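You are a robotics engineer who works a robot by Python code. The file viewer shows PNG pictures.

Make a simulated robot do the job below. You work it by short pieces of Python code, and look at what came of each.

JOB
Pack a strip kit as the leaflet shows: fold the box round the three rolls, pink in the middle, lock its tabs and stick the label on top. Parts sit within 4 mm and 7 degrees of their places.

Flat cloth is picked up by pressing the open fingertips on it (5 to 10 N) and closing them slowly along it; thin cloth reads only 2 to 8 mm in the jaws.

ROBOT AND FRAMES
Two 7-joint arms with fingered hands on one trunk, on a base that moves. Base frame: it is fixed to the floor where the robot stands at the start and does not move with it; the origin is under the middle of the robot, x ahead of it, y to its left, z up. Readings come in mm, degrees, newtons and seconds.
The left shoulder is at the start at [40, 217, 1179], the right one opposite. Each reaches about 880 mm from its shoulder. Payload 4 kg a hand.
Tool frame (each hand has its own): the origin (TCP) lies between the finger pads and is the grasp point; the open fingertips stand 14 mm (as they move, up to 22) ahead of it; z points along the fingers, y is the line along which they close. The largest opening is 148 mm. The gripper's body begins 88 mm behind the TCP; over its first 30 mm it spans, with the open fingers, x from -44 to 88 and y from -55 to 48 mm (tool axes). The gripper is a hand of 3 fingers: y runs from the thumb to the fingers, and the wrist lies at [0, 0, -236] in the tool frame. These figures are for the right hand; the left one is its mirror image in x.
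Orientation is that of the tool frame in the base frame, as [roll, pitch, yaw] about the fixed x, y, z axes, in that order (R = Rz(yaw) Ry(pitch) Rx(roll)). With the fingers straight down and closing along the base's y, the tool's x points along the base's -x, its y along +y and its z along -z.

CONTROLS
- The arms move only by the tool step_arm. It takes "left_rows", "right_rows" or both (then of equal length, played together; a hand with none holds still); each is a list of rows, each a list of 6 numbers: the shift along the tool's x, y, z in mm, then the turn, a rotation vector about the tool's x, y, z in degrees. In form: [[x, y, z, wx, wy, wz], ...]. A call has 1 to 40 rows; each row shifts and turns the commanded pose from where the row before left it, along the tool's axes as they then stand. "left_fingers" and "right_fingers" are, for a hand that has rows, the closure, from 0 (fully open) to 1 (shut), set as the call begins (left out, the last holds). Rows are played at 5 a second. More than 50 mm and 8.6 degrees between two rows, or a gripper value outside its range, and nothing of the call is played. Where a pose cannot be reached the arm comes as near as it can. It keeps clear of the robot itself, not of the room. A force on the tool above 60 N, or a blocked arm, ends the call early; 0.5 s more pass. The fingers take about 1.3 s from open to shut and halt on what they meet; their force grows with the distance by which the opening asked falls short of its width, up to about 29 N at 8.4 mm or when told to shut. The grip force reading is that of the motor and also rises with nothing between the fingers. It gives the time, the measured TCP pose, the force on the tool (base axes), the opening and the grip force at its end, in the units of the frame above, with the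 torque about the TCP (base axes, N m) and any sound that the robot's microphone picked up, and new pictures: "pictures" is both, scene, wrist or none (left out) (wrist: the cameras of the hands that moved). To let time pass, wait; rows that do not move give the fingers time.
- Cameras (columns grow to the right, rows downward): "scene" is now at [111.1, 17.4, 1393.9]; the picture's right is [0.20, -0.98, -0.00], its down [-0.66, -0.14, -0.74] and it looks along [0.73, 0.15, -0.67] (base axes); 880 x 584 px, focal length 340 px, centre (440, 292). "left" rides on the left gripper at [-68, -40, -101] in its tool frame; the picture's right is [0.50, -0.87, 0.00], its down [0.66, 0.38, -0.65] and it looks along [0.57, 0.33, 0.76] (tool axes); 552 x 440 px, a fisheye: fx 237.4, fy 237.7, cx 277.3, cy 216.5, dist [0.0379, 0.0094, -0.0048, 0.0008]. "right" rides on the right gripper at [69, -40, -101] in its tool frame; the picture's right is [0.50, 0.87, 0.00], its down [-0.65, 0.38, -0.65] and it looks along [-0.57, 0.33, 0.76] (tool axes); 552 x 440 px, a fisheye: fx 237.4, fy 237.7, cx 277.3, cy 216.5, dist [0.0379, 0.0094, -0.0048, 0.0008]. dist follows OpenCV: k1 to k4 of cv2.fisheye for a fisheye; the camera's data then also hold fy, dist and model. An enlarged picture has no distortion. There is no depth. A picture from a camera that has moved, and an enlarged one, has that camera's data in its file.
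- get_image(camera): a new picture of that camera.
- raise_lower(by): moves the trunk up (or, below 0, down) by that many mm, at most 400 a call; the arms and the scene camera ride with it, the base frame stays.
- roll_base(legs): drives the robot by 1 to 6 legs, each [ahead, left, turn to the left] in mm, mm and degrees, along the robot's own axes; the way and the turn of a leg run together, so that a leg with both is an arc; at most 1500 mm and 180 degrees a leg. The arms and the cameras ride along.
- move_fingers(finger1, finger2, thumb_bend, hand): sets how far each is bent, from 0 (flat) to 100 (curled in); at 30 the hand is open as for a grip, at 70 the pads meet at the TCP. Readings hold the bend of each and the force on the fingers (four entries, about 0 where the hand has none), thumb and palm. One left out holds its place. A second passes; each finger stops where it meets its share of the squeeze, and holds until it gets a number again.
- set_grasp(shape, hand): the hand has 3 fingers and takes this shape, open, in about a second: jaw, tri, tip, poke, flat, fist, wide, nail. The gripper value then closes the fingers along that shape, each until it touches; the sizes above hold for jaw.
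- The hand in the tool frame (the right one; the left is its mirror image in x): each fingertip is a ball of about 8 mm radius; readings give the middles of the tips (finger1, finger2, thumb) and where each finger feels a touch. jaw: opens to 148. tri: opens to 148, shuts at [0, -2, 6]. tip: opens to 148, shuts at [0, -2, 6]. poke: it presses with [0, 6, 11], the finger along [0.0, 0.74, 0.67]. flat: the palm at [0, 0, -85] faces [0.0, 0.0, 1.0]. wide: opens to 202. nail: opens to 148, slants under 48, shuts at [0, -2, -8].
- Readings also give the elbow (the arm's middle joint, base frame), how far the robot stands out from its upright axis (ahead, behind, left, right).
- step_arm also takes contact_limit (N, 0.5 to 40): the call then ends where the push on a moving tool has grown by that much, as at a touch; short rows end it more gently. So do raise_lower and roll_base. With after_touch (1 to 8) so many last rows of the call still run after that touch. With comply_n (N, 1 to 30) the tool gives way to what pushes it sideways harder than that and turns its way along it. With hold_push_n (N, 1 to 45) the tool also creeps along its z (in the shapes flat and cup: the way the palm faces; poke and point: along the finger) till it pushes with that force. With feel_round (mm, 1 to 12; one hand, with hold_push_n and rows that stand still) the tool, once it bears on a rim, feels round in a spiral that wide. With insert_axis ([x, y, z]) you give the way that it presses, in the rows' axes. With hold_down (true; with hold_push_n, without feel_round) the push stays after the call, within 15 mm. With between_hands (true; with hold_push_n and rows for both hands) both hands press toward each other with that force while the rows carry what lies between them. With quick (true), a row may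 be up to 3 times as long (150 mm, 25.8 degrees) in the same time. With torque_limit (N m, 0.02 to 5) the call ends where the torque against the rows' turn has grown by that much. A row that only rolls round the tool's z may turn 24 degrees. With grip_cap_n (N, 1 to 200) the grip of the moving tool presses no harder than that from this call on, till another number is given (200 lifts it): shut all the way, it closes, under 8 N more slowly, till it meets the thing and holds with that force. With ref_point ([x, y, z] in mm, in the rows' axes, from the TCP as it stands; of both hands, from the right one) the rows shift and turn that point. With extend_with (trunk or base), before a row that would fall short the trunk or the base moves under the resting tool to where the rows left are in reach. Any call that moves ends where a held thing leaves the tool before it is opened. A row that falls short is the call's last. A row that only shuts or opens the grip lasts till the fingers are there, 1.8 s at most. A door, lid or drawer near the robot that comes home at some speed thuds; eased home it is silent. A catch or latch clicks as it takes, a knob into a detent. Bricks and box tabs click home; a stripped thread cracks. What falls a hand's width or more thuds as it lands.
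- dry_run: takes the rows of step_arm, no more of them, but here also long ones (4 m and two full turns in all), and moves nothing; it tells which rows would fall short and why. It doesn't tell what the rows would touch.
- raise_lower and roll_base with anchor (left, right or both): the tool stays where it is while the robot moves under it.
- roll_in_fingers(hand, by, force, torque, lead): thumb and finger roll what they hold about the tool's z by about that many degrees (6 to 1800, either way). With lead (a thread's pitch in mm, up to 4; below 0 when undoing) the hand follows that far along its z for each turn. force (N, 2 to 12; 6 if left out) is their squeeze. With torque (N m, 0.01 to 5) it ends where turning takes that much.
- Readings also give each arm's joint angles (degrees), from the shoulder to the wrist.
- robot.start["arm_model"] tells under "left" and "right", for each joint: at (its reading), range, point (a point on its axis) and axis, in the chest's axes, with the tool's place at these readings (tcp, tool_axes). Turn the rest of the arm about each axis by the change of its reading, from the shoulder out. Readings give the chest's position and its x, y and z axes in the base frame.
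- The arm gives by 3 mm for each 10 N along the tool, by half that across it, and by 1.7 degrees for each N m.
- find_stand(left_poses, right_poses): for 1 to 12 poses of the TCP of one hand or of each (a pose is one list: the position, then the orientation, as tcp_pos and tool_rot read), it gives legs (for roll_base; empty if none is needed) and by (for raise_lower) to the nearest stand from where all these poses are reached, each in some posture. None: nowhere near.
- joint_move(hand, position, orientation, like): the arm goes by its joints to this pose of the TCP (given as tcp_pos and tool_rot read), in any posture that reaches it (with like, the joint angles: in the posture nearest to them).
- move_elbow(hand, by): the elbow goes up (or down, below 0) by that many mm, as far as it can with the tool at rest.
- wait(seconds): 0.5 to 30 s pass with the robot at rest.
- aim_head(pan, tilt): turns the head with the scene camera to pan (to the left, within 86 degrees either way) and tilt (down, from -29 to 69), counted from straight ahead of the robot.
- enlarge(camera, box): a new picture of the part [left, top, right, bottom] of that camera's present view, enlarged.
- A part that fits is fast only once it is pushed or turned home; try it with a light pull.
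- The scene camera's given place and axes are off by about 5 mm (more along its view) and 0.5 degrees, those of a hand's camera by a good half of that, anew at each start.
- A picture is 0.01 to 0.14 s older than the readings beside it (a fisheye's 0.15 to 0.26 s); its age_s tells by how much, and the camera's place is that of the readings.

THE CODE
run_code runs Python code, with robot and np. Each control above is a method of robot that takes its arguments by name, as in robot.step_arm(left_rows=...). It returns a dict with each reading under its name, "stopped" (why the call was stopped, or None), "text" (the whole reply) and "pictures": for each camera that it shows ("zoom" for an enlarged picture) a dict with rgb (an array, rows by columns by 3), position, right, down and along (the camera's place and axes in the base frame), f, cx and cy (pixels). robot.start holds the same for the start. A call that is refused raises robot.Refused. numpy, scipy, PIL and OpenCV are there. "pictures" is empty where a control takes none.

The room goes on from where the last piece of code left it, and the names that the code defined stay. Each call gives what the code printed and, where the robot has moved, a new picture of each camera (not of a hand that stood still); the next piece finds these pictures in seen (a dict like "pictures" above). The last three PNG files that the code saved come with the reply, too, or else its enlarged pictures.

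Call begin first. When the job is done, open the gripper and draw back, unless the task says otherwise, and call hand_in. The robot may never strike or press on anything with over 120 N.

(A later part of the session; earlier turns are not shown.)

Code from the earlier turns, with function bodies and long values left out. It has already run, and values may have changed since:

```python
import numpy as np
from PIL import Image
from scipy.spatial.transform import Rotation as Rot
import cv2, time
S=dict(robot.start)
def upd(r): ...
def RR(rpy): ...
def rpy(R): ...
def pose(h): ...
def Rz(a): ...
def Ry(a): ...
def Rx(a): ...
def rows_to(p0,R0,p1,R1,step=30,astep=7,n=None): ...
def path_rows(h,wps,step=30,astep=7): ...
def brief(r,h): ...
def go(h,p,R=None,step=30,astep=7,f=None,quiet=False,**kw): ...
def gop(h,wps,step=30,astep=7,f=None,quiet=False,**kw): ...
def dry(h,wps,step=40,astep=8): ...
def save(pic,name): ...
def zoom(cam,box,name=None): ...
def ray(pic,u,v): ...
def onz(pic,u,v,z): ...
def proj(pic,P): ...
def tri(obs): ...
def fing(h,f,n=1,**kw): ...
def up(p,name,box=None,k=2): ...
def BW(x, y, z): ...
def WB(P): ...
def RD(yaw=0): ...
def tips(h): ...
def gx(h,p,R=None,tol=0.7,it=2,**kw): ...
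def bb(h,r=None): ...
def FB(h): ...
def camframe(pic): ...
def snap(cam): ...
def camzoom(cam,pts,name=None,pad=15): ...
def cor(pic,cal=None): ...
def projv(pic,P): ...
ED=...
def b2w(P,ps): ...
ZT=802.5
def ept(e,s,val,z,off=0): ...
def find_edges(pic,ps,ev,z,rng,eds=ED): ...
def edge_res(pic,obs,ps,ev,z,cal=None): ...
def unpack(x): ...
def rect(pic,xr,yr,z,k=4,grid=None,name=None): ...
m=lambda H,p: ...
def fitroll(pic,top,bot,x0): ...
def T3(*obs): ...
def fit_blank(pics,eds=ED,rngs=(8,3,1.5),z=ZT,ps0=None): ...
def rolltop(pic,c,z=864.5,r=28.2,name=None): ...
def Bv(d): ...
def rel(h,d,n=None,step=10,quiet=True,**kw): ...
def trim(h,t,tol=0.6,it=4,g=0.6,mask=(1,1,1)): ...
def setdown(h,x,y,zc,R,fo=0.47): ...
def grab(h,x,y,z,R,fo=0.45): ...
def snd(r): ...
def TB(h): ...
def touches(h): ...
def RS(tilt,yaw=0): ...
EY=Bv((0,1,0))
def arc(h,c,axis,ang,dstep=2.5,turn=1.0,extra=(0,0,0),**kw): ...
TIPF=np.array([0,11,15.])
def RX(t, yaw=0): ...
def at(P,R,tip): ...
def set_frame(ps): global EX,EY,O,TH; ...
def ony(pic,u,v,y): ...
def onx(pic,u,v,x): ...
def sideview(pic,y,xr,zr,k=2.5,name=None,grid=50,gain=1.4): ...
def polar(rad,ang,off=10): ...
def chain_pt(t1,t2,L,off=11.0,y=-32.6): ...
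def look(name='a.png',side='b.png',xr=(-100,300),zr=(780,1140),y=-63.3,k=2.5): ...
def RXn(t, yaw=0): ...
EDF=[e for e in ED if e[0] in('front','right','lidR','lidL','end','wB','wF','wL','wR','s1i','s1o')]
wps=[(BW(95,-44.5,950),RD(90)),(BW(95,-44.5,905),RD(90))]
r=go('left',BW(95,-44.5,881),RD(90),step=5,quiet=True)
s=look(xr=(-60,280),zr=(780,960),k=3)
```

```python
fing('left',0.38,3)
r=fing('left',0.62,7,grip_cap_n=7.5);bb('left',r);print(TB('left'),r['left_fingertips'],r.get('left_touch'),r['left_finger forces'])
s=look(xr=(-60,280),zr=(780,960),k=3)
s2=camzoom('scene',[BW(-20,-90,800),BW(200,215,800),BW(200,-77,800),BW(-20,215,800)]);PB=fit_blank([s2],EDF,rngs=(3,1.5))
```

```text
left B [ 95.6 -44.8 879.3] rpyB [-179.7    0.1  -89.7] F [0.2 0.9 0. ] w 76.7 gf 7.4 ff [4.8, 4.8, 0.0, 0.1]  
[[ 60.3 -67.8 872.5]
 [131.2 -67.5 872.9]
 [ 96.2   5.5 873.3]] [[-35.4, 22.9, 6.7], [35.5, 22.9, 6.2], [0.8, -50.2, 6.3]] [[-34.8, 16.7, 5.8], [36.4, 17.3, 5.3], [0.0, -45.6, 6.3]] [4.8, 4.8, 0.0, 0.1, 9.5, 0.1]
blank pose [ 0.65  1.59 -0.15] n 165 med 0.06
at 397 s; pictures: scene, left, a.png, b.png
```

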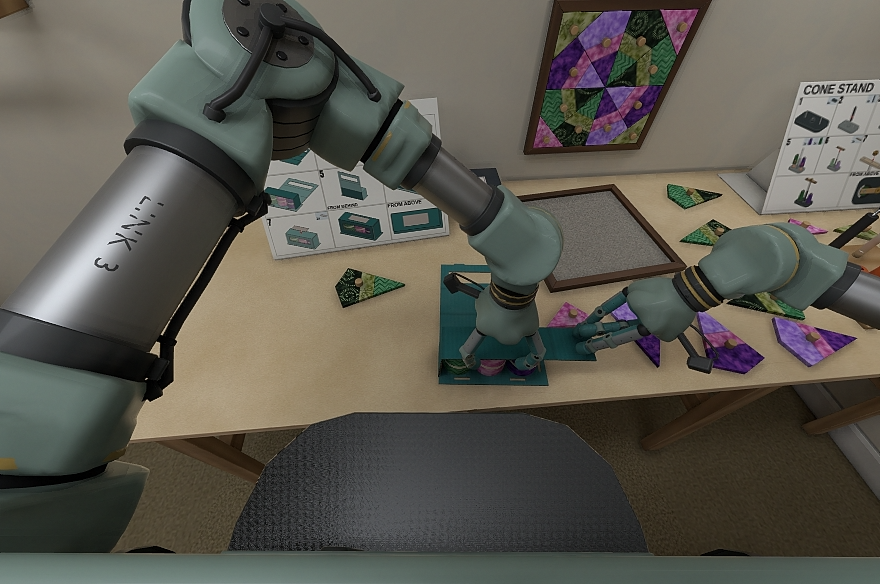

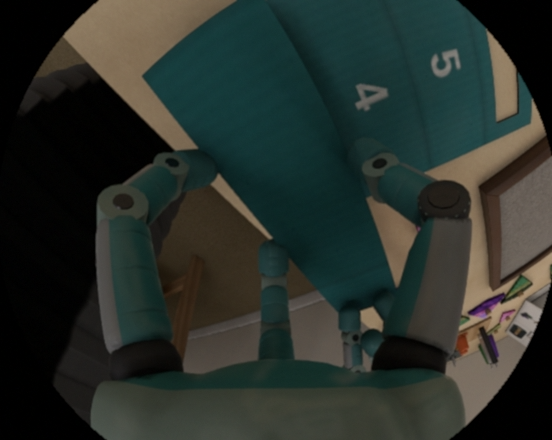

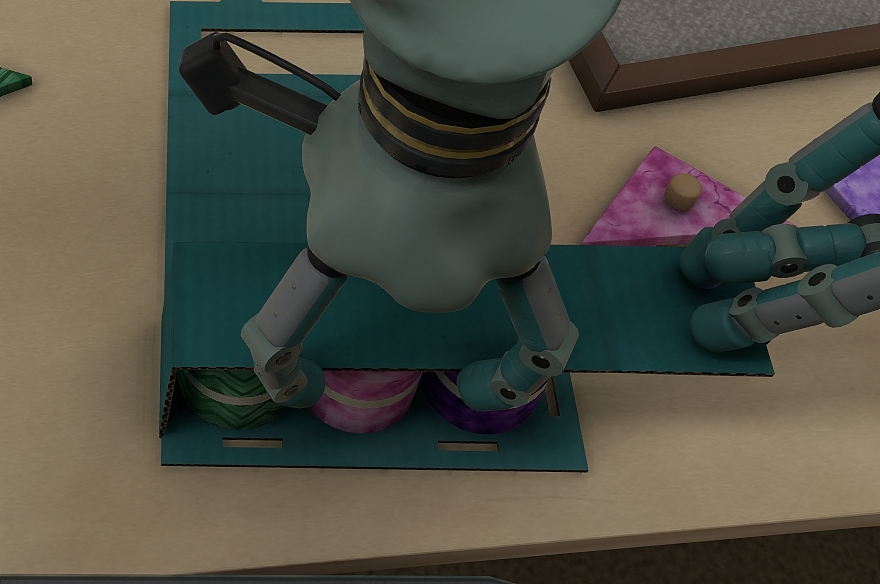

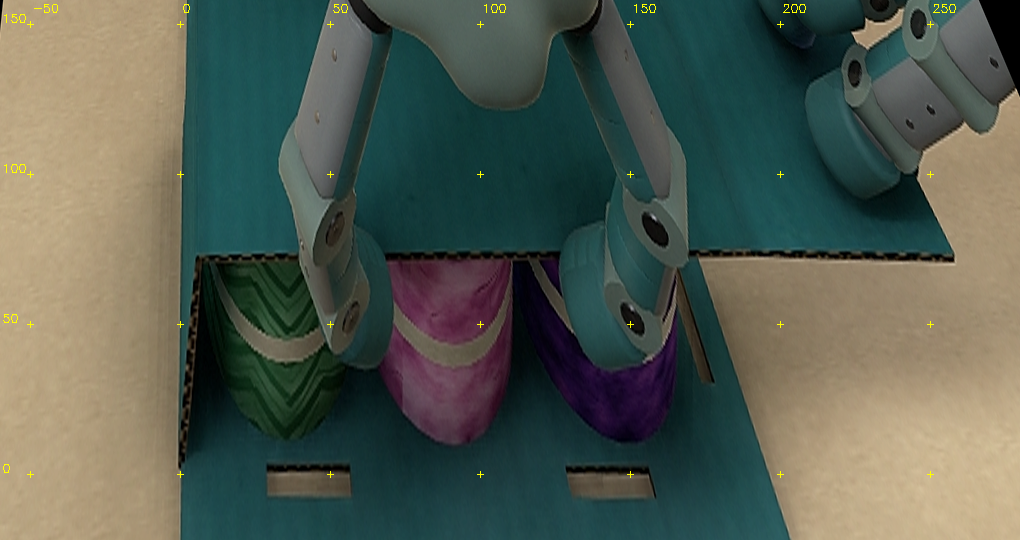

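```python
set_frame(PB)
def meas(s,pts,y=-63.3): 
    for n_,uv in pts.items(): print(n_,ony(s,*uv,y))
r=arc('left',(5,0,871.5),EY,-1.0,dstep=0.25,extra=(-5,0,0))
print(r.get('left_touch'),r['left_finger forces'])
H3=np.array([185.0,876.5])
def p3(a,L,off=11.0,y=-32.6):  # a: degrees below horizontal
    a=np.radians(a);p=H3+L*np.array([np.cos(a),-np.sin(a)])+off*np.array([np.sin(a),np.cos(a)]);return (p[0],y,p[1])
wps=[at(p3(a,L),RXn(t),TIPF) for a,L,t in[(10,50,55),(25,50,52),(40,50,48),(55,50,43),(70,50,38)]]
r=gop('right',wps,step=4,astep=2,quiet=True);bb('right',r);print(TB('right'),r.get('right_touch'));bb('left')
s=look(xr=(-30,260),zr=(780,920),k=3.5)
w=camzoom('right',[BW(150,-80,800),BW(230,-80,800),BW(230,10,800),BW(150,-60,885),BW(230,0,885)],'c.png',pad=3)
```

```text
left B [ 92.2 -45.6 881.1] rpyB [-179.8   -0.8  -89.8] F [0.9 0.3 0.5] w 76.4 gf 7.4 ff [3.5, 3.9, 0.0, 0.0]  
[[-34.3, 16.7, 6.1], [35.0, 16.6, 5.6], [0.2, -44.7, 6.3]] [3.5, 3.9, 0.0, 0.0, 8.5, 0.0]
right B [229.9 -32.3 834. ] rpyB [ 127.9    0.  -179.8] F [1.8 0.6 1.1] w 142.0 gf 0.0 ff [0.0, 0.7, 0.0, 0.1]  
[[212.1 -43.2 834.9]
 [213.8 -18.  831.1]
 [217.3 -32.  867. ]] [None, [-16.1, 13.5, 23.1], None]
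left B [ 92.  -45.8 881.2] rpyB [-179.9   -0.8  -89.8] F [ 0.   0.4 -1.4] w 76.9 gf 7.7 ff [4.9, 5.2, 0.1, 0.1]
at 403 s; pictures: scene, right, left, a.png, b.png, c.png
```

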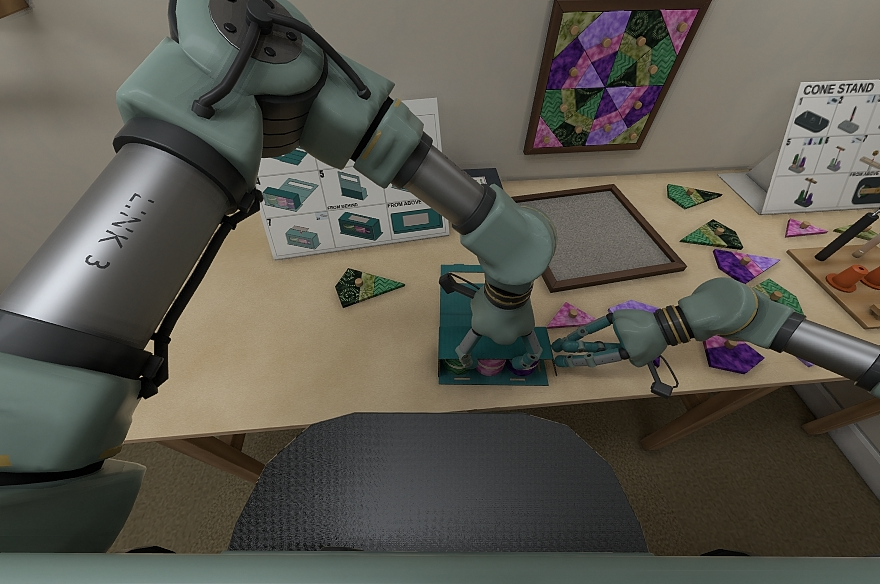

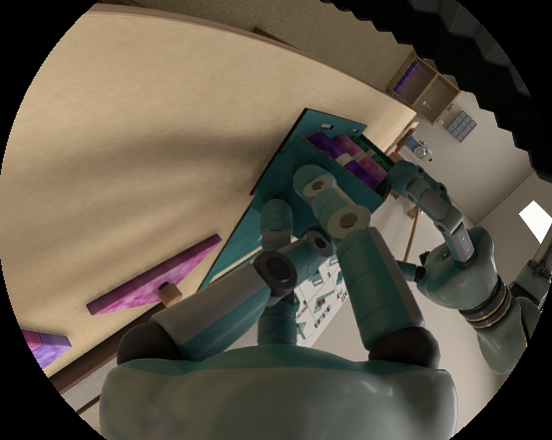

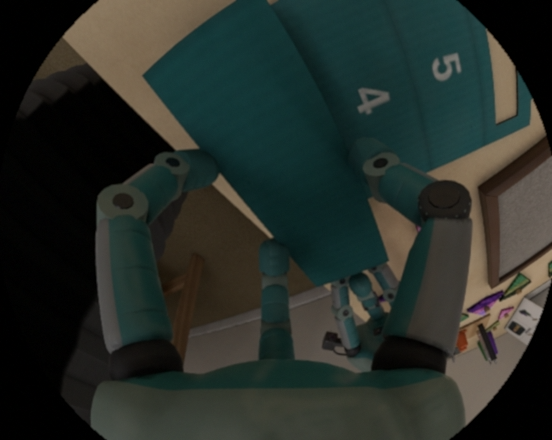

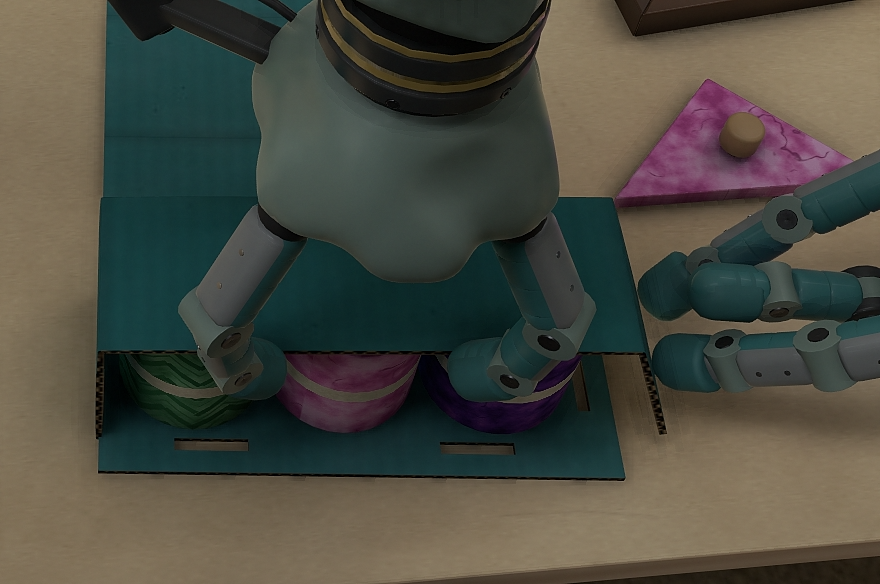

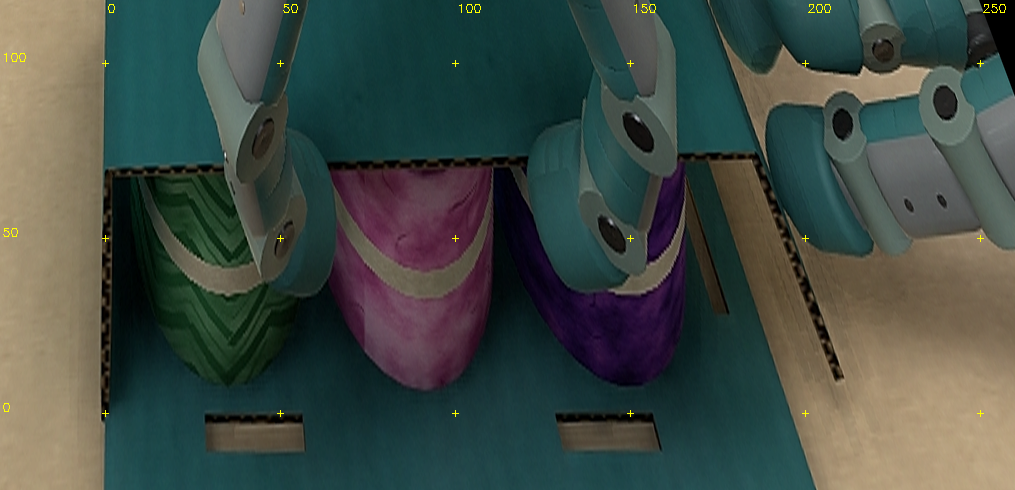

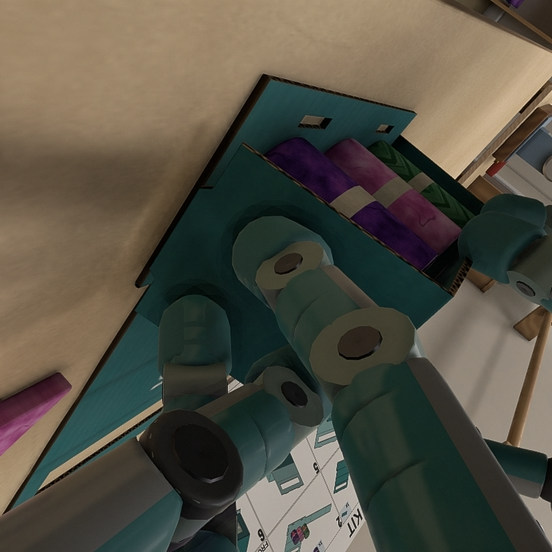

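```python
r=rel('right',(-14,0,-4),n=14,contact_limit=3,quiet=False);print(TB('right'),r.get('right_touch'));bb('left')
s=look(xr=(130,240),zr=(785,900),k=7)
w=camzoom('right',[BW(170,-75,800),BW(205,-75,800),BW(205,0,800),BW(170,-60,830)],'c.png',pad=3)
```

```text
right B [214.9 -32.7 830.2] rpyB [ 127.9    0.  -179.8] F [0.6 0.5 0.4] w 0.0 gf 0.0 ff [0.6, 0.1, 0.1, 0.1]  
[[196.3 -45.  831. ]
 [198.7 -18.3 827.3]
 [202.3 -32.4 863.2]] [[12.7, 18.2, 22.8], None, None]
left B [ 91.9 -45.7 881.3] rpyB [-179.9   -0.8  -89.8] F [-0.6 -0.8 -0.2] w 77.3 gf 7.9 ff [5.0, 5.6, 0.1, 0.0]
at 406 s; pictures: scene, right, a.png, b.png, c.png
```

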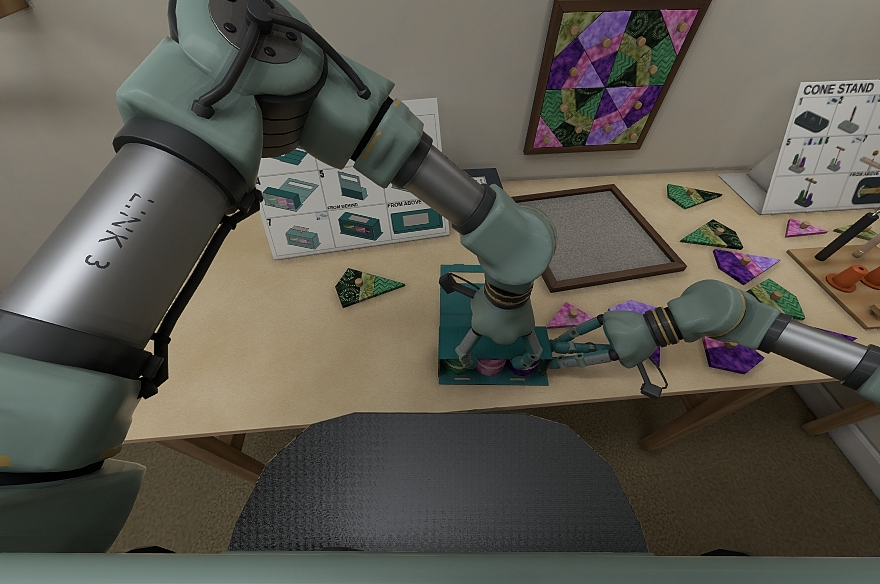

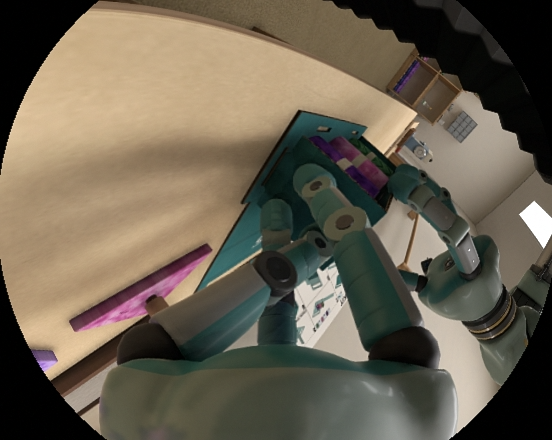

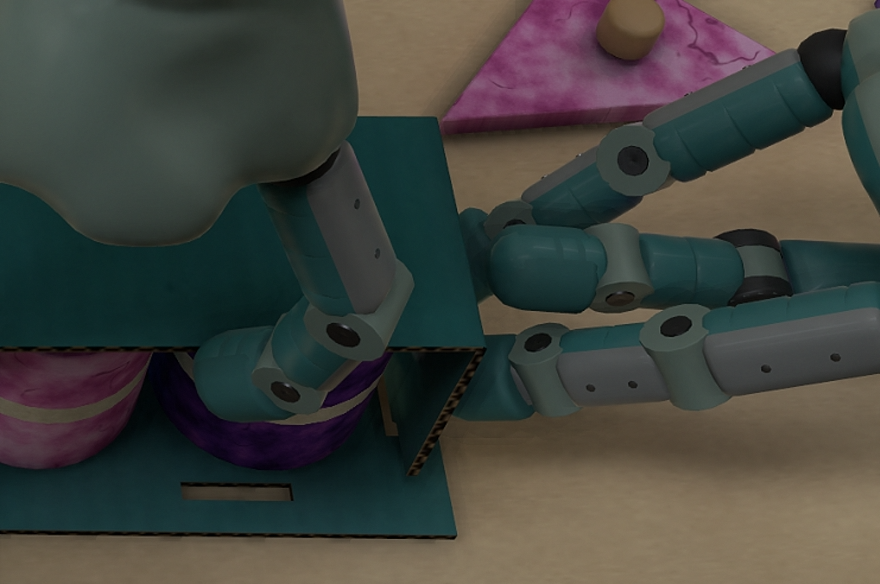

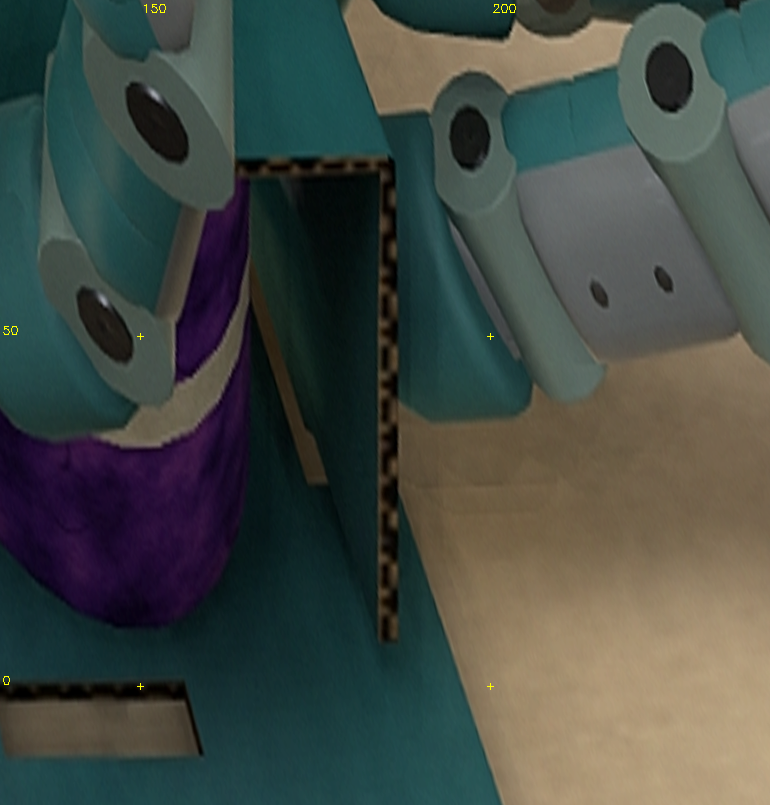

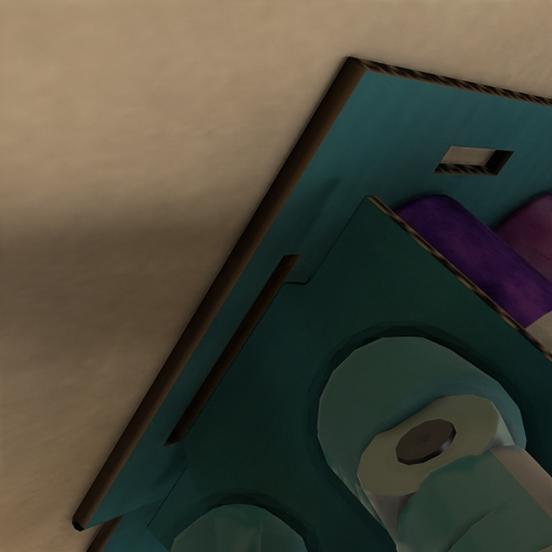

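```python
r=rel('right',(-0.5,0,-2),n=2,quiet=False)
r=arc('left',(1,0,870.5),EY,1.9,dstep=0.2);print(r['text'])
s=look(xr=(130,240),zr=(785,900),k=7)
w=camzoom('right',[BW(170,-75,800),BW(205,-75,800),BW(205,0,800),BW(170,-60,830)],'c.png',pad=3)
```

```text
right B [216.8 -31.5 829.1] rpyB [ 127.9    0.  -179.8] F [ 0.1  0.7 -0.3] w 0.0 gf 0.1 ff [0.4, 0.0, 0.0, 0.0]  
left B [ 90.3 -47.3 879.3] rpyB [-179.7    0.7  -89.8] F [-1.3 -1.5  3.4] w 77.2 gf 7.5 ff [5.2, 6.2, 0.0, 0.1]  
time: 409.1
left_tcp_pos: [607.0, -127.3, 879.3]
left_tool_rot: [-179.7, 0.7, -71.8]
left_wrist_force: [-1.8, 0.8, 3.4]
left_torque: [-0.02, -0.06, -0.05]
left_grip_width: 77.2
left_finger_force: 7.5
left_shape: tri
left_bend: [52.0, 52.0, 47.0]
left_finger forces: [5.2, 6.2, 0.0, 0.1, 10.4, 0.0]
left_fingertips: [[-34.3, 21.5, 5.7], [36.4, 22.2, 5.6], [-0.2, -50.6, 5.2]]
left_touch: [[-35.6, 17.7, 6.1], [36.1, 16.0, 6.5], [0.5, -45.5, 5.7]]
left_joint angles: [109.2, -9.0, -123.0, 101.2, 121.6, -62.1, -64.4]
left_elbow: [535.4, 86.5, 1280.2]
right_tcp_pos: [660.9, -242.4, 828.6]
right_tool_rot: [127.9, 0.0, -161.8]
right_wrist_force: [0.3, -1.0, -0.4]
right_torque: [0.01, -0.01, 0.02]
right_grip_width: 142.2
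right_finger_force: 0.0
right_shape: flat
right_bend: [61.0, 61.0, 77.0]
right_finger forces: [1.8, 0.1, 0.1, 0.0, 0.0, 0.0]
right_fingertips: [[11.9, 11.8, 14.7], [-14.4, 7.6, 14.5], [-0.3, 33.8, -10.3]]
right_touch: [[13.2, 17.8, 22.0], -, -]
right_joint angles: [46.6, 67.7, -72.7, 105.9, -72.6, 55.9, 85.7]
right_elbow: [551.1, -623.2, 1072.7]
left joints allow a turn about the tool's z of: [120.0, -90.0]
trunk travel left (down, up): [-350.0, 156.0]
robot x, y, heading: [218.9, -167.5, 18.8]
stands out: [461.0, 276.0, 277.0, 618.0]
chest position: [224.6, -165.5, 1177.9]
chest axes: [[0.9453, 0.3263, -0.0037], [-0.3263, 0.9453, 0.0024], [0.0042, -0.0011, 1.0]]
head pan, tilt: [0.1, 51.9]
at 409 s; pictures: scene, right, a.png, b.png, c.png
```

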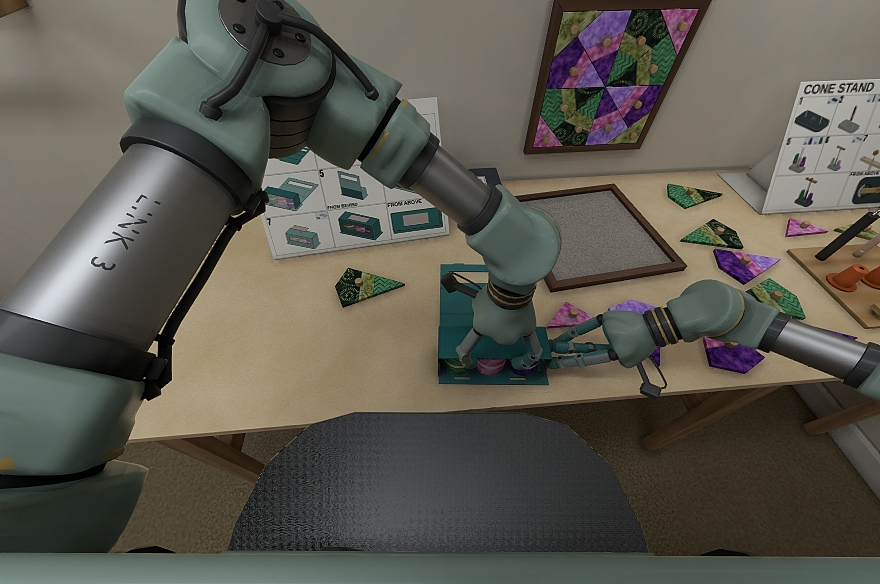

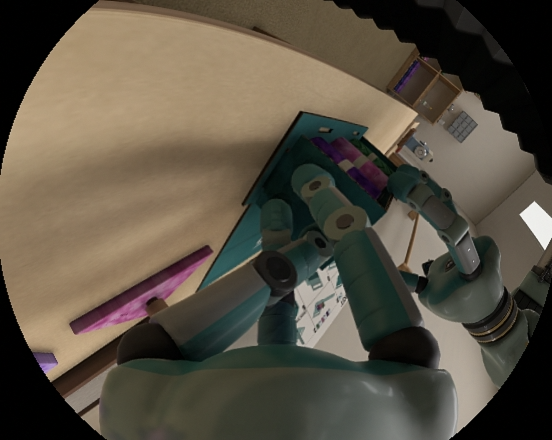

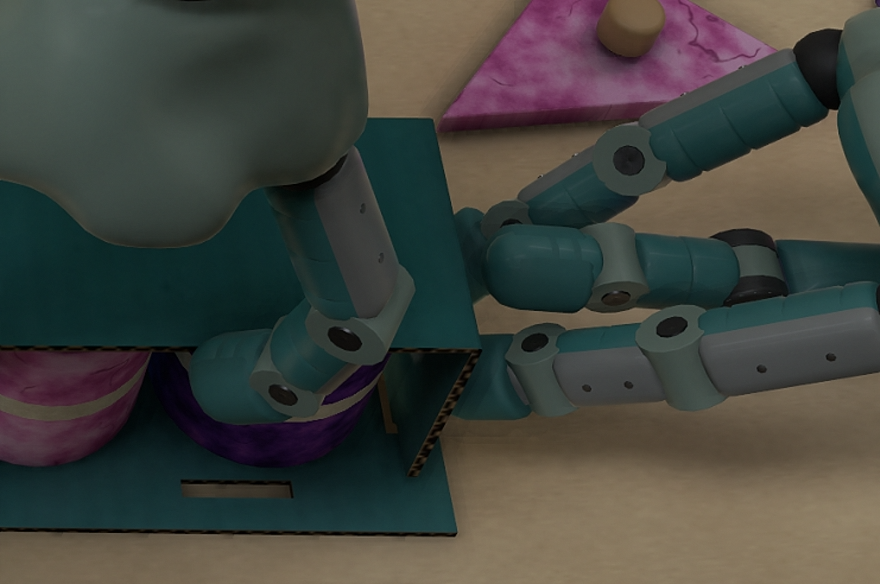

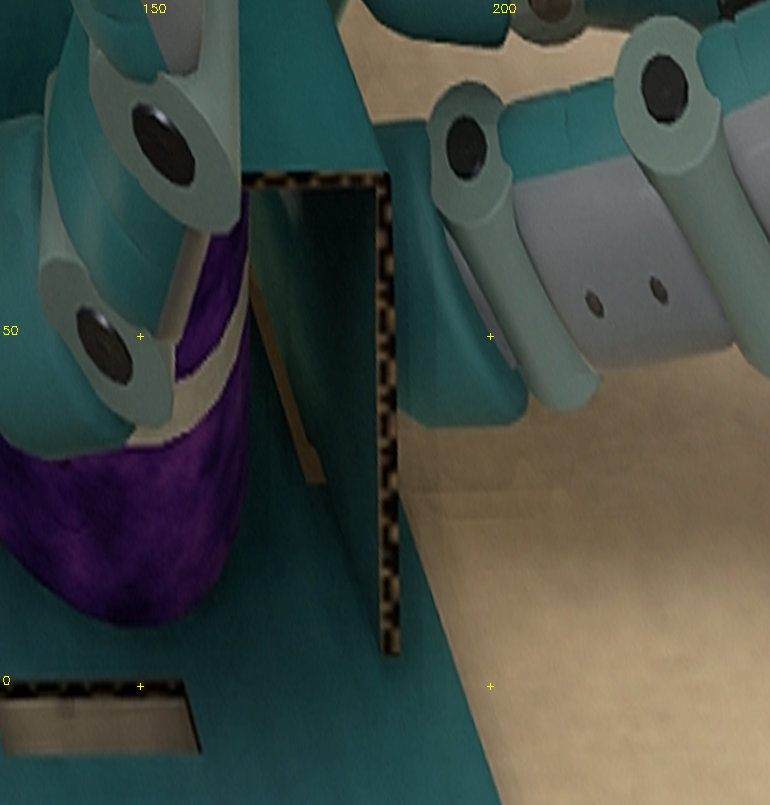

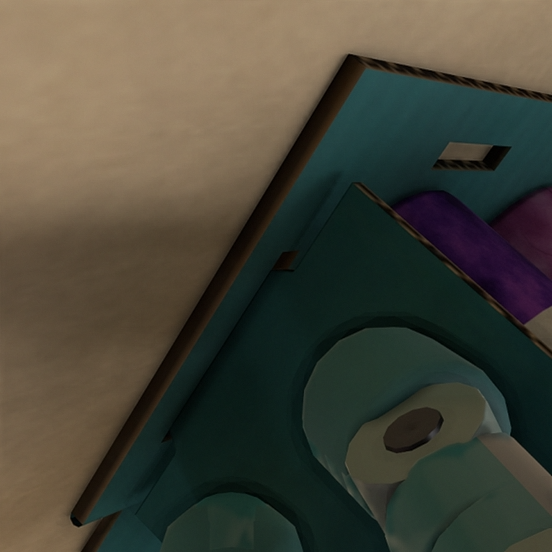

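```python
r=rel('right',(-1.2,0,0),n=3,quiet=False);bb('left');print(r['right_finger forces'])
s=look(xr=(130,240),zr=(785,900),k=7)
w=camzoom('right',[BW(170,-75,800),BW(205,-75,800),BW(205,0,800),BW(170,-60,830)],'c.png',pad=3)
```

```text
right B [214.6 -32.3 829.2] rpyB [ 127.9   -0.1 -179.7] F [ 1.1 -1.  -0.2] w 142.2 gf 0.0 ff [0.9, 0.0, 0.1, 0.1]  heard: click
left B [ 90.4 -46.6 877.6] rpyB [-179.7    0.8  -89.7] F [-1.   0.   0.5] w 77.3 gf 7.9 ff [5.1, 5.7, 0.0, 0.0]  
[0.9, 0.0, 0.1, 0.1, 0.0, 0.0]
at 411 s; pictures: scene, a.png, b.png, c.png
```

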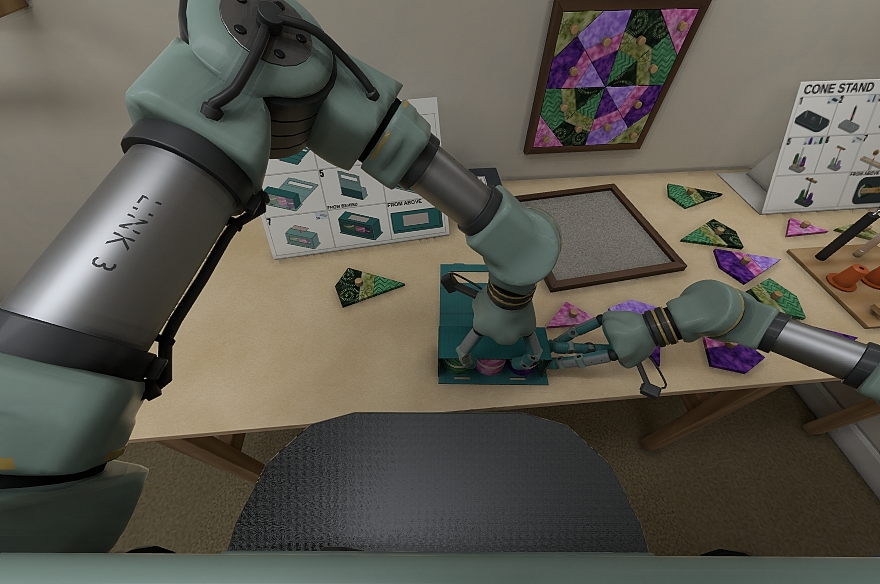

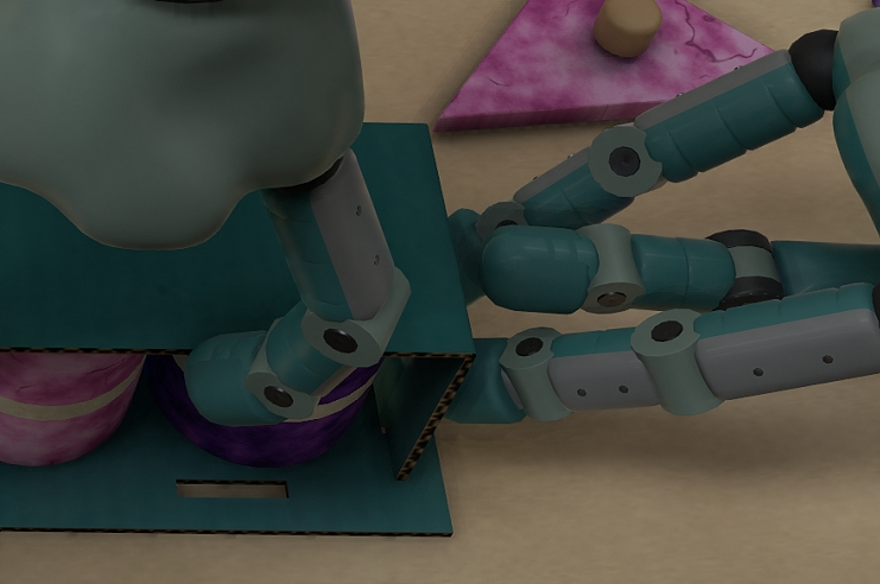

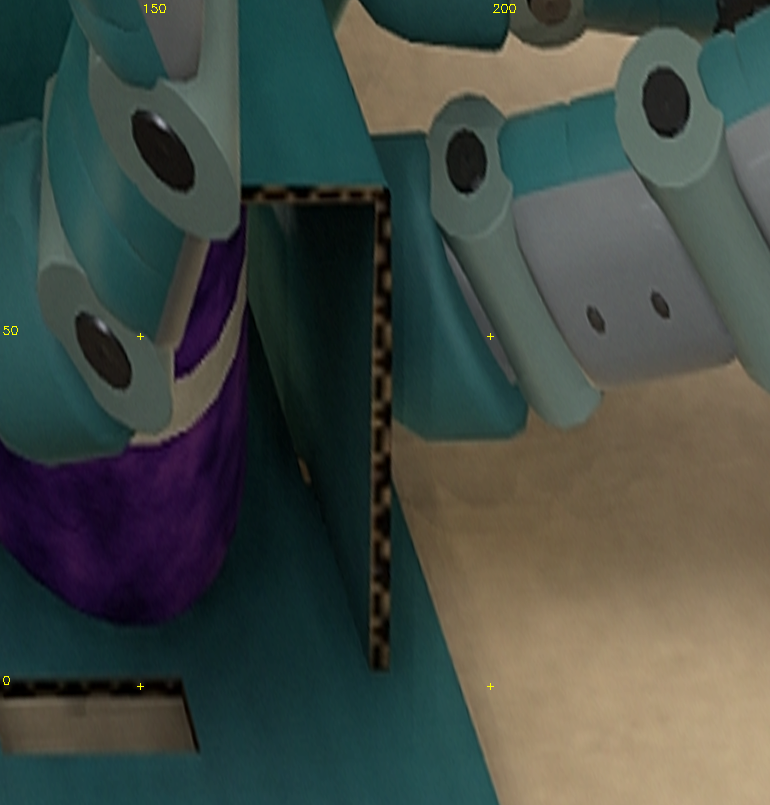

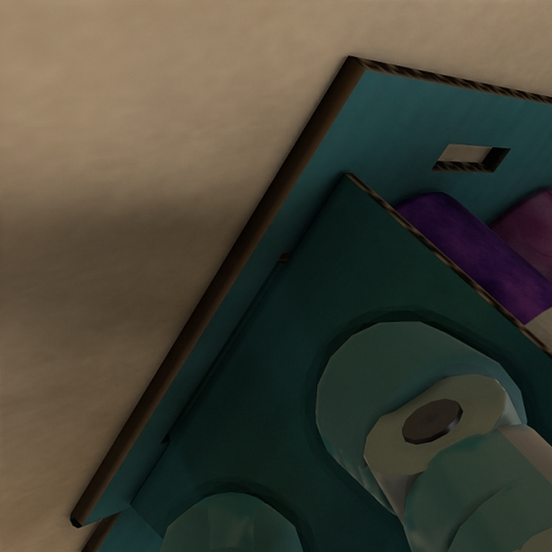

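```python
r=rel('right',(30,0,8),n=8,quiet=False)
r=fing('left',0.3,5);bb('left',r)
r=rel('left',(0,0,50),step=10,quiet=False)
r=go('left',BW(-120,20,990),RD(60),quiet=True);bb('left',r)
s=look(xr=(-30,230),zr=(785,900),k=4)
s2=camzoom('scene',[BW(-20,-90,800),BW(200,215,800),BW(200,-77,800),BW(-20,215,800)]);PB=fit_blank([s2],EDF,rngs=(3,1.5))
```

```text
right B [242.6 -31.6 837.5] rpyB [ 127.9   -0.1 -179.8] F [ 0.3  0.1 -0.5] w 142.2 gf 0.0 ff [0.1, 0.0, 0.0, 0.0]  
left B [ 90.3 -46.5 877.3] rpyB [-179.8    0.8  -89.7] F [-0.2  0.1 -0.4] w 102.0 gf 0.1 ff [0.1, 0.1, 0.0, 0.1]  
left B [ 90.4 -46.5 926.4] rpyB [-179.8    0.8  -89.7] F [0.2 0.2 0.2] w 102.0 gf 0.0 ff [0.0, 0.0, 0.1, 0.0]  
left B [-122.5   18.6  992.7] rpyB [-180.     0.  -120.1] F [0.7 0.5 0.2] w 102.0 gf 0.1 ff [0.0, 0.0, 0.1, 0.0]  
blank pose [-0.14  0.05  0.18] n 267 med 0.07
at 418 s; pictures: scene, right, left, a.png, b.png
```

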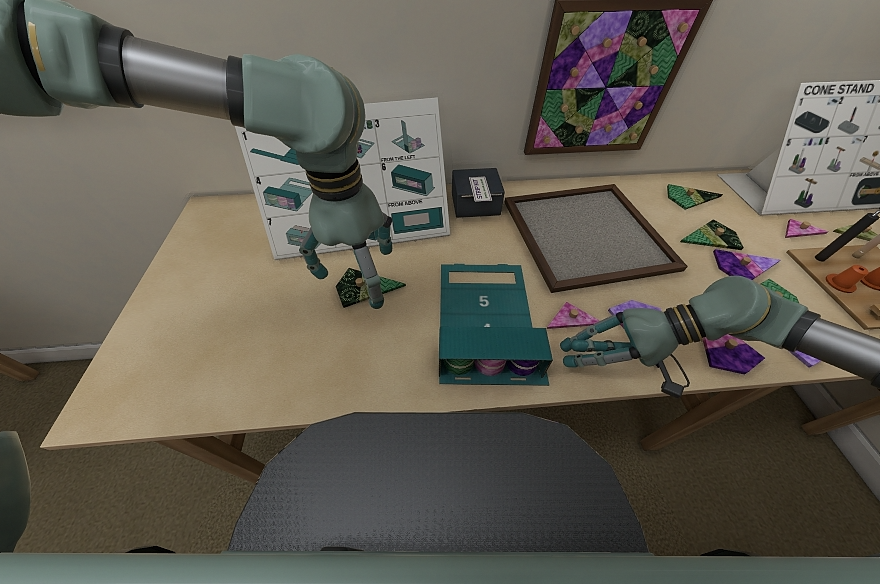

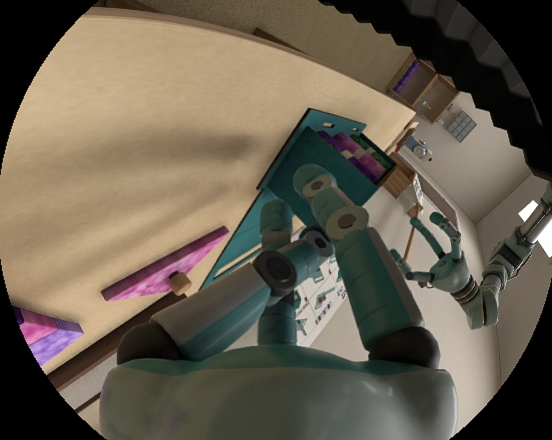

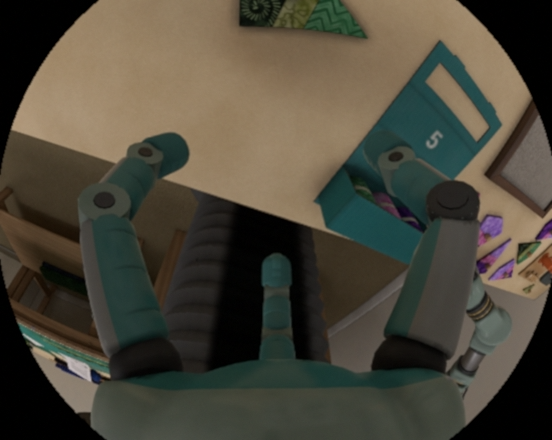

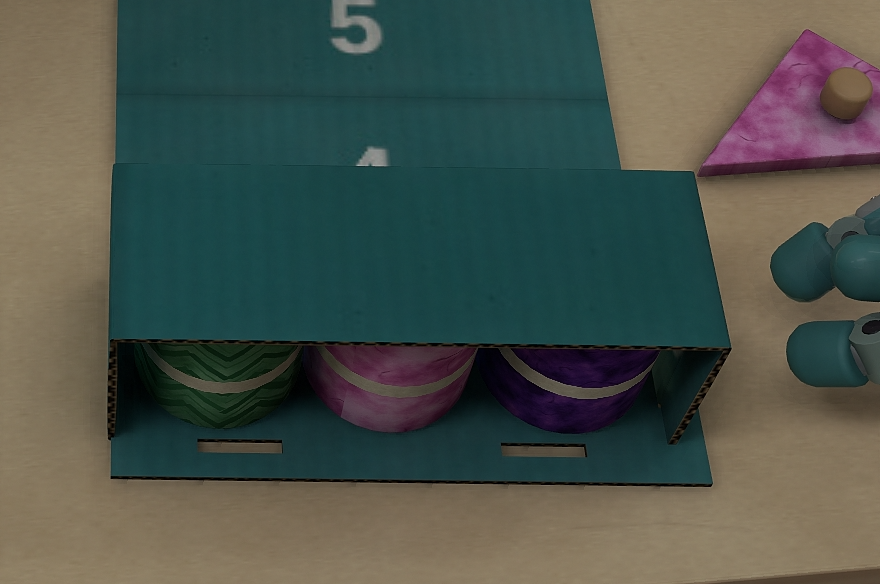

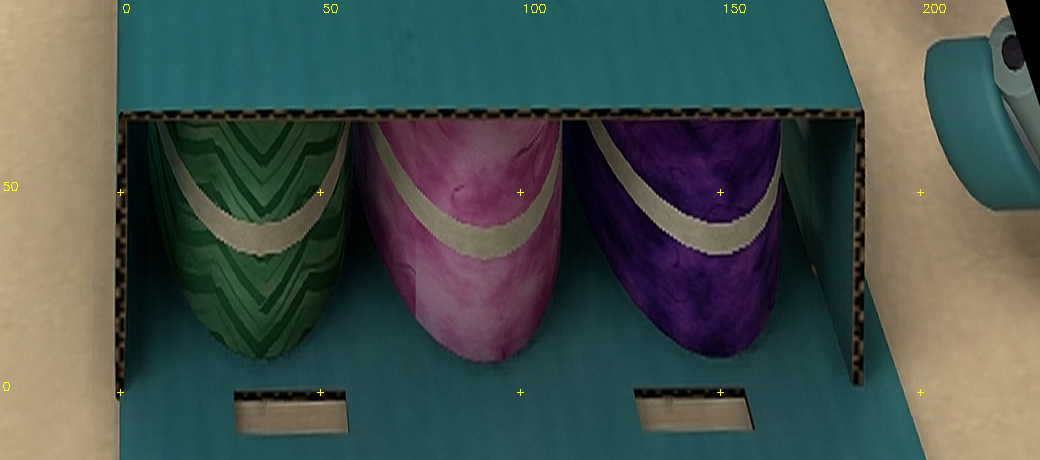

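```python
set_frame(PB)
def feet(s,name,cs=((32.7,-33),(92,-33),(151.3,-33)),z=ZT):
    k=6;im=rect(s,(-10,205),(-85,-15),z,k=k);im=np.clip(im.astype(float)*2.2,0,255).astype(np.uint8);im2=im.copy()
    for c in cs: cv2.circle(im2,(int((c[0]+10)*k),int((-15-c[1])*k)),int(28.2*k),(255,255,0),1)
    Image.fromarray(np.vstack([im,im2])).save(name)
s=camzoom('scene',[BW(-10,-85,800),BW(205,-85,800),BW(205,0,800),BW(-10,0,800)],pad=2)
feet(s,'a.png')
```

```text
at 418 s; pictures: a.png
```

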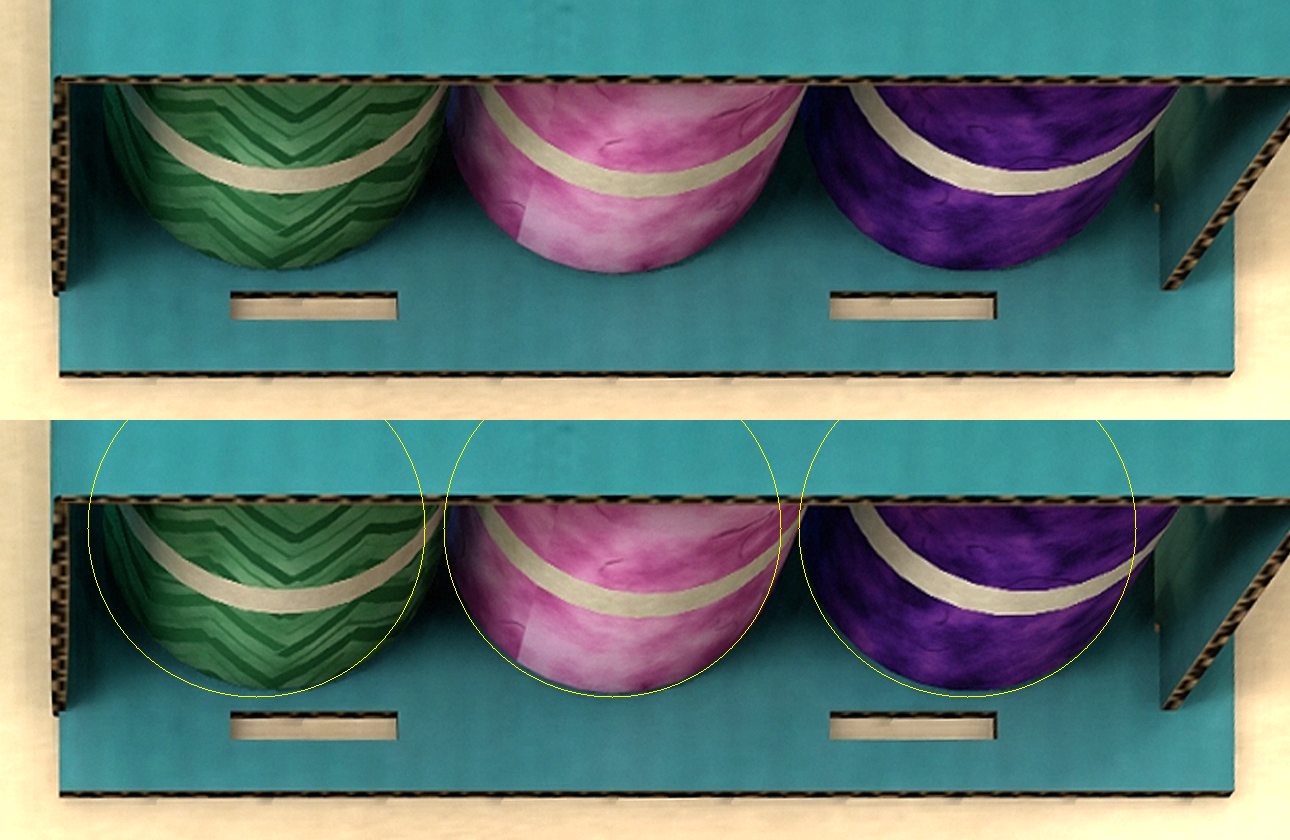

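```python
r=upd(robot.set_grasp(shape='flat',hand='left'));r=upd(robot.wait(seconds=0.6));LF=np.array(r['left_fingertips']);print(LF)
wps=[at((-40,-54,930),RX(35),LF[0]),at((11,-54,895),RX(35),LF[0])]
dry('left',wps)
r=gop('left',wps,quiet=True);bb('left',r);print(TB('left'))
trim('left',WB(wps[-1][0]));
r=rel('left',(0,0,-18),n=14,contact_limit=3,quiet=False);print(TB('left'),r['left_finger forces'])
r=upd(robot.step_arm(left_rows=[[0]*6]*6,hold_push_n=6,hold_down=True,insert_axis=list(map(float,pose('left')[1].T@[0,0,-1]))));bb('left',r);print(TB('left'),r.get('left_touch'))
RF=np.array(S['right_fingertips']);print(RF)
Rn=RXn(36,57)
wps=[at((260,20,930),RXn(45,20),RF[0]),at((110,60,900),Rn,RF[0]),at((78,20,822),Rn,RF[0])]
dry('right',wps+[at((61,-8,822),Rn,RF[0])])
```

```text
[[-13.1  13.1  15.1]
 [ 16.    7.7  15.1]
 [  0.4  34.  -11.8]]
every row is in reach
left fingertips at the last pose, as now bent (base frame): [[578.0, -55.0, 894.0], [551.0, -67.0, 898.0], [555.0, -28.0, 892.0]]
left B [  7.4 -66.2 911.7] rpyB [-124.9    0.  -180. ] F [-0.4 -0.1  0.1] w 0.1 gf 0.1 ff [0.0, 0.0, 0.0, 0.0]  
[[ 12.2 -53.1 892.3]
 [ 15.2 -81.1 896.2]
 [-21.8 -66.6 890.6]]
left B [  4.2 -67.2 900. ] rpyB [-124.7    0.  -179.9] F [ 1.2 -0.3  1.7] w 0.1 gf 0.0 ff [2.3, 0.0, 0.0, 0.1] STOP stopped in row 14 (left hand): the force on the tool changed by as much as was asked; the commanded pose now lies on the row's line, as far along as the tool got 
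[[ 11.1 -55.7 883.4]
 [ 12.1 -82.1 884.5]
 [-24.9 -67.7 878.8]] [2.3, 0.0, 0.0, 0.1, 0.0, 0.0]
left B [  7.1 -66.9 900. ] rpyB [-124.7    0.2 -180. ] F [0.5 1.2 4.4] w 0.1 gf 0.0 ff [5.3, 0.0, 0.0, 0.0]  
[[ 12.6 -56.5 883.9]
 [ 15.1 -81.7 884.5]
 [-21.9 -67.2 878.8]] [[-11.9, 16.0, 22.0], None, None]
[[ 12.9  11.7  14.9]
 [-14.4   7.6  14.5]
 [ -0.3  33.8 -10.3]]
every row is in reach
right fingertips at the last pose, as now bent (base frame): [[635.0, -86.0, 823.0], [644.0, -60.0, 820.0], [646.0, -76.0, 856.0]]
at 432 s; pictures: scene, left
```

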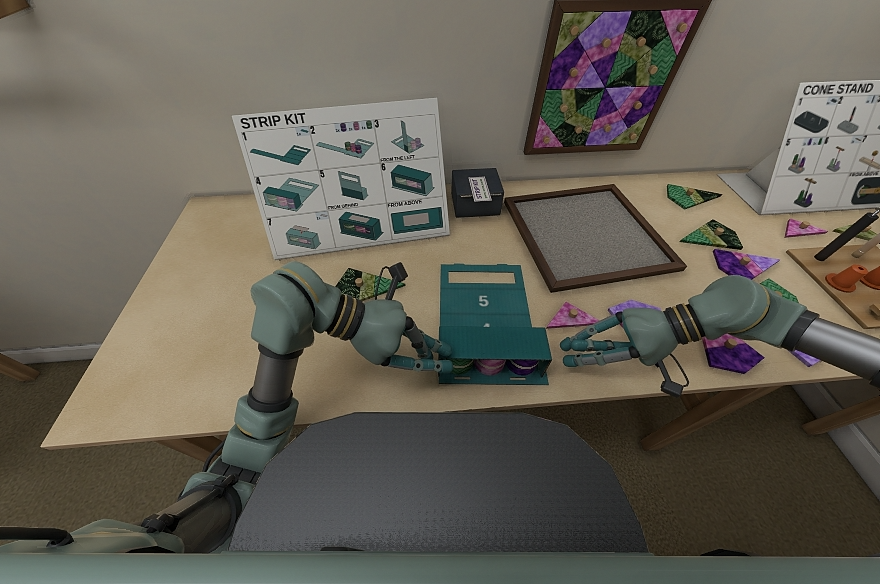

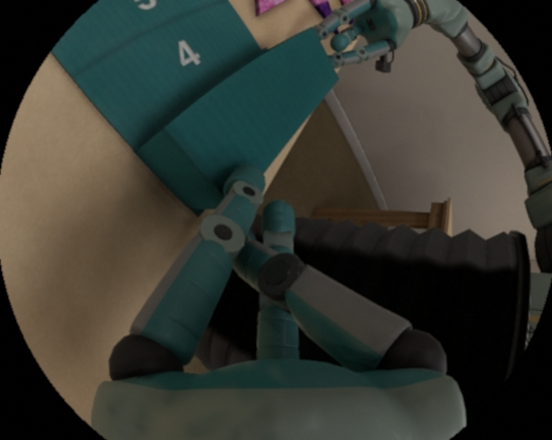

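```python
print('left elbow',WB(np.array(S['left_elbow'])),S['left_joint angles'])
r=rel('right',(20,0,50),step=15)
r=gop('right',wps,step=15,quiet=True);bb('right',r)
def tipgo(h,i,t,R=None,step=3,it=2,**kw):
    for k in range(it):
        d=np.array(t,float)-TB(h)[i]
        if k and np.linalg.norm(d)<0.8: break
        r=rel(h,d*(1 if k==0 else 0.7),step=step,**kw)
        if r['stopped']: break
    return r
r=tipgo('right',0,(66,-2,820));bb('right',r);print(TB('right'),r['right_finger forces'])
s=camzoom('scene',[BW(-10,-85,800),BW(205,-85,800),BW(205,0,800),BW(-10,0,800)],pad=2);feet(s,'a.png')
w=camzoom('right',[BW(10,-20,800),BW(130,-20,800),BW(10,0,870),BW(130,0,870),BW(60,30,800)],'b.png',pad=3)
```

```text
left elbow [-267.8 -256.8  843.5] [17.3, 9.8, -14.4, 126.2, 113.6, -125.8, -172.7]
right B [ 75.2  43.8 822.2] rpyB [ 125.9   -0.1 -123.2] F [-0.2 -0.2  0. ] w 142.2 gf 0.2 ff [0.1, 0.0, 0.0, 0.0]  
right B [ 67.3  20.3 819.2] rpyB [ 126.    -0.2 -123.3] F [ 0.1 -0.3 -0.1] w 142.2 gf 0.0 ff [0.0, 0.1, 0.0, 0.0]  
[[ 67.7  -2.6 820. ]
 [ 46.4  14.7 816.8]
 [ 60.6  10.9 852.6]] [0.0, 0.1, 0.0, 0.0, 0.1, 0.0]
at 443 s; pictures: scene, right, left, a.png, b.png
```

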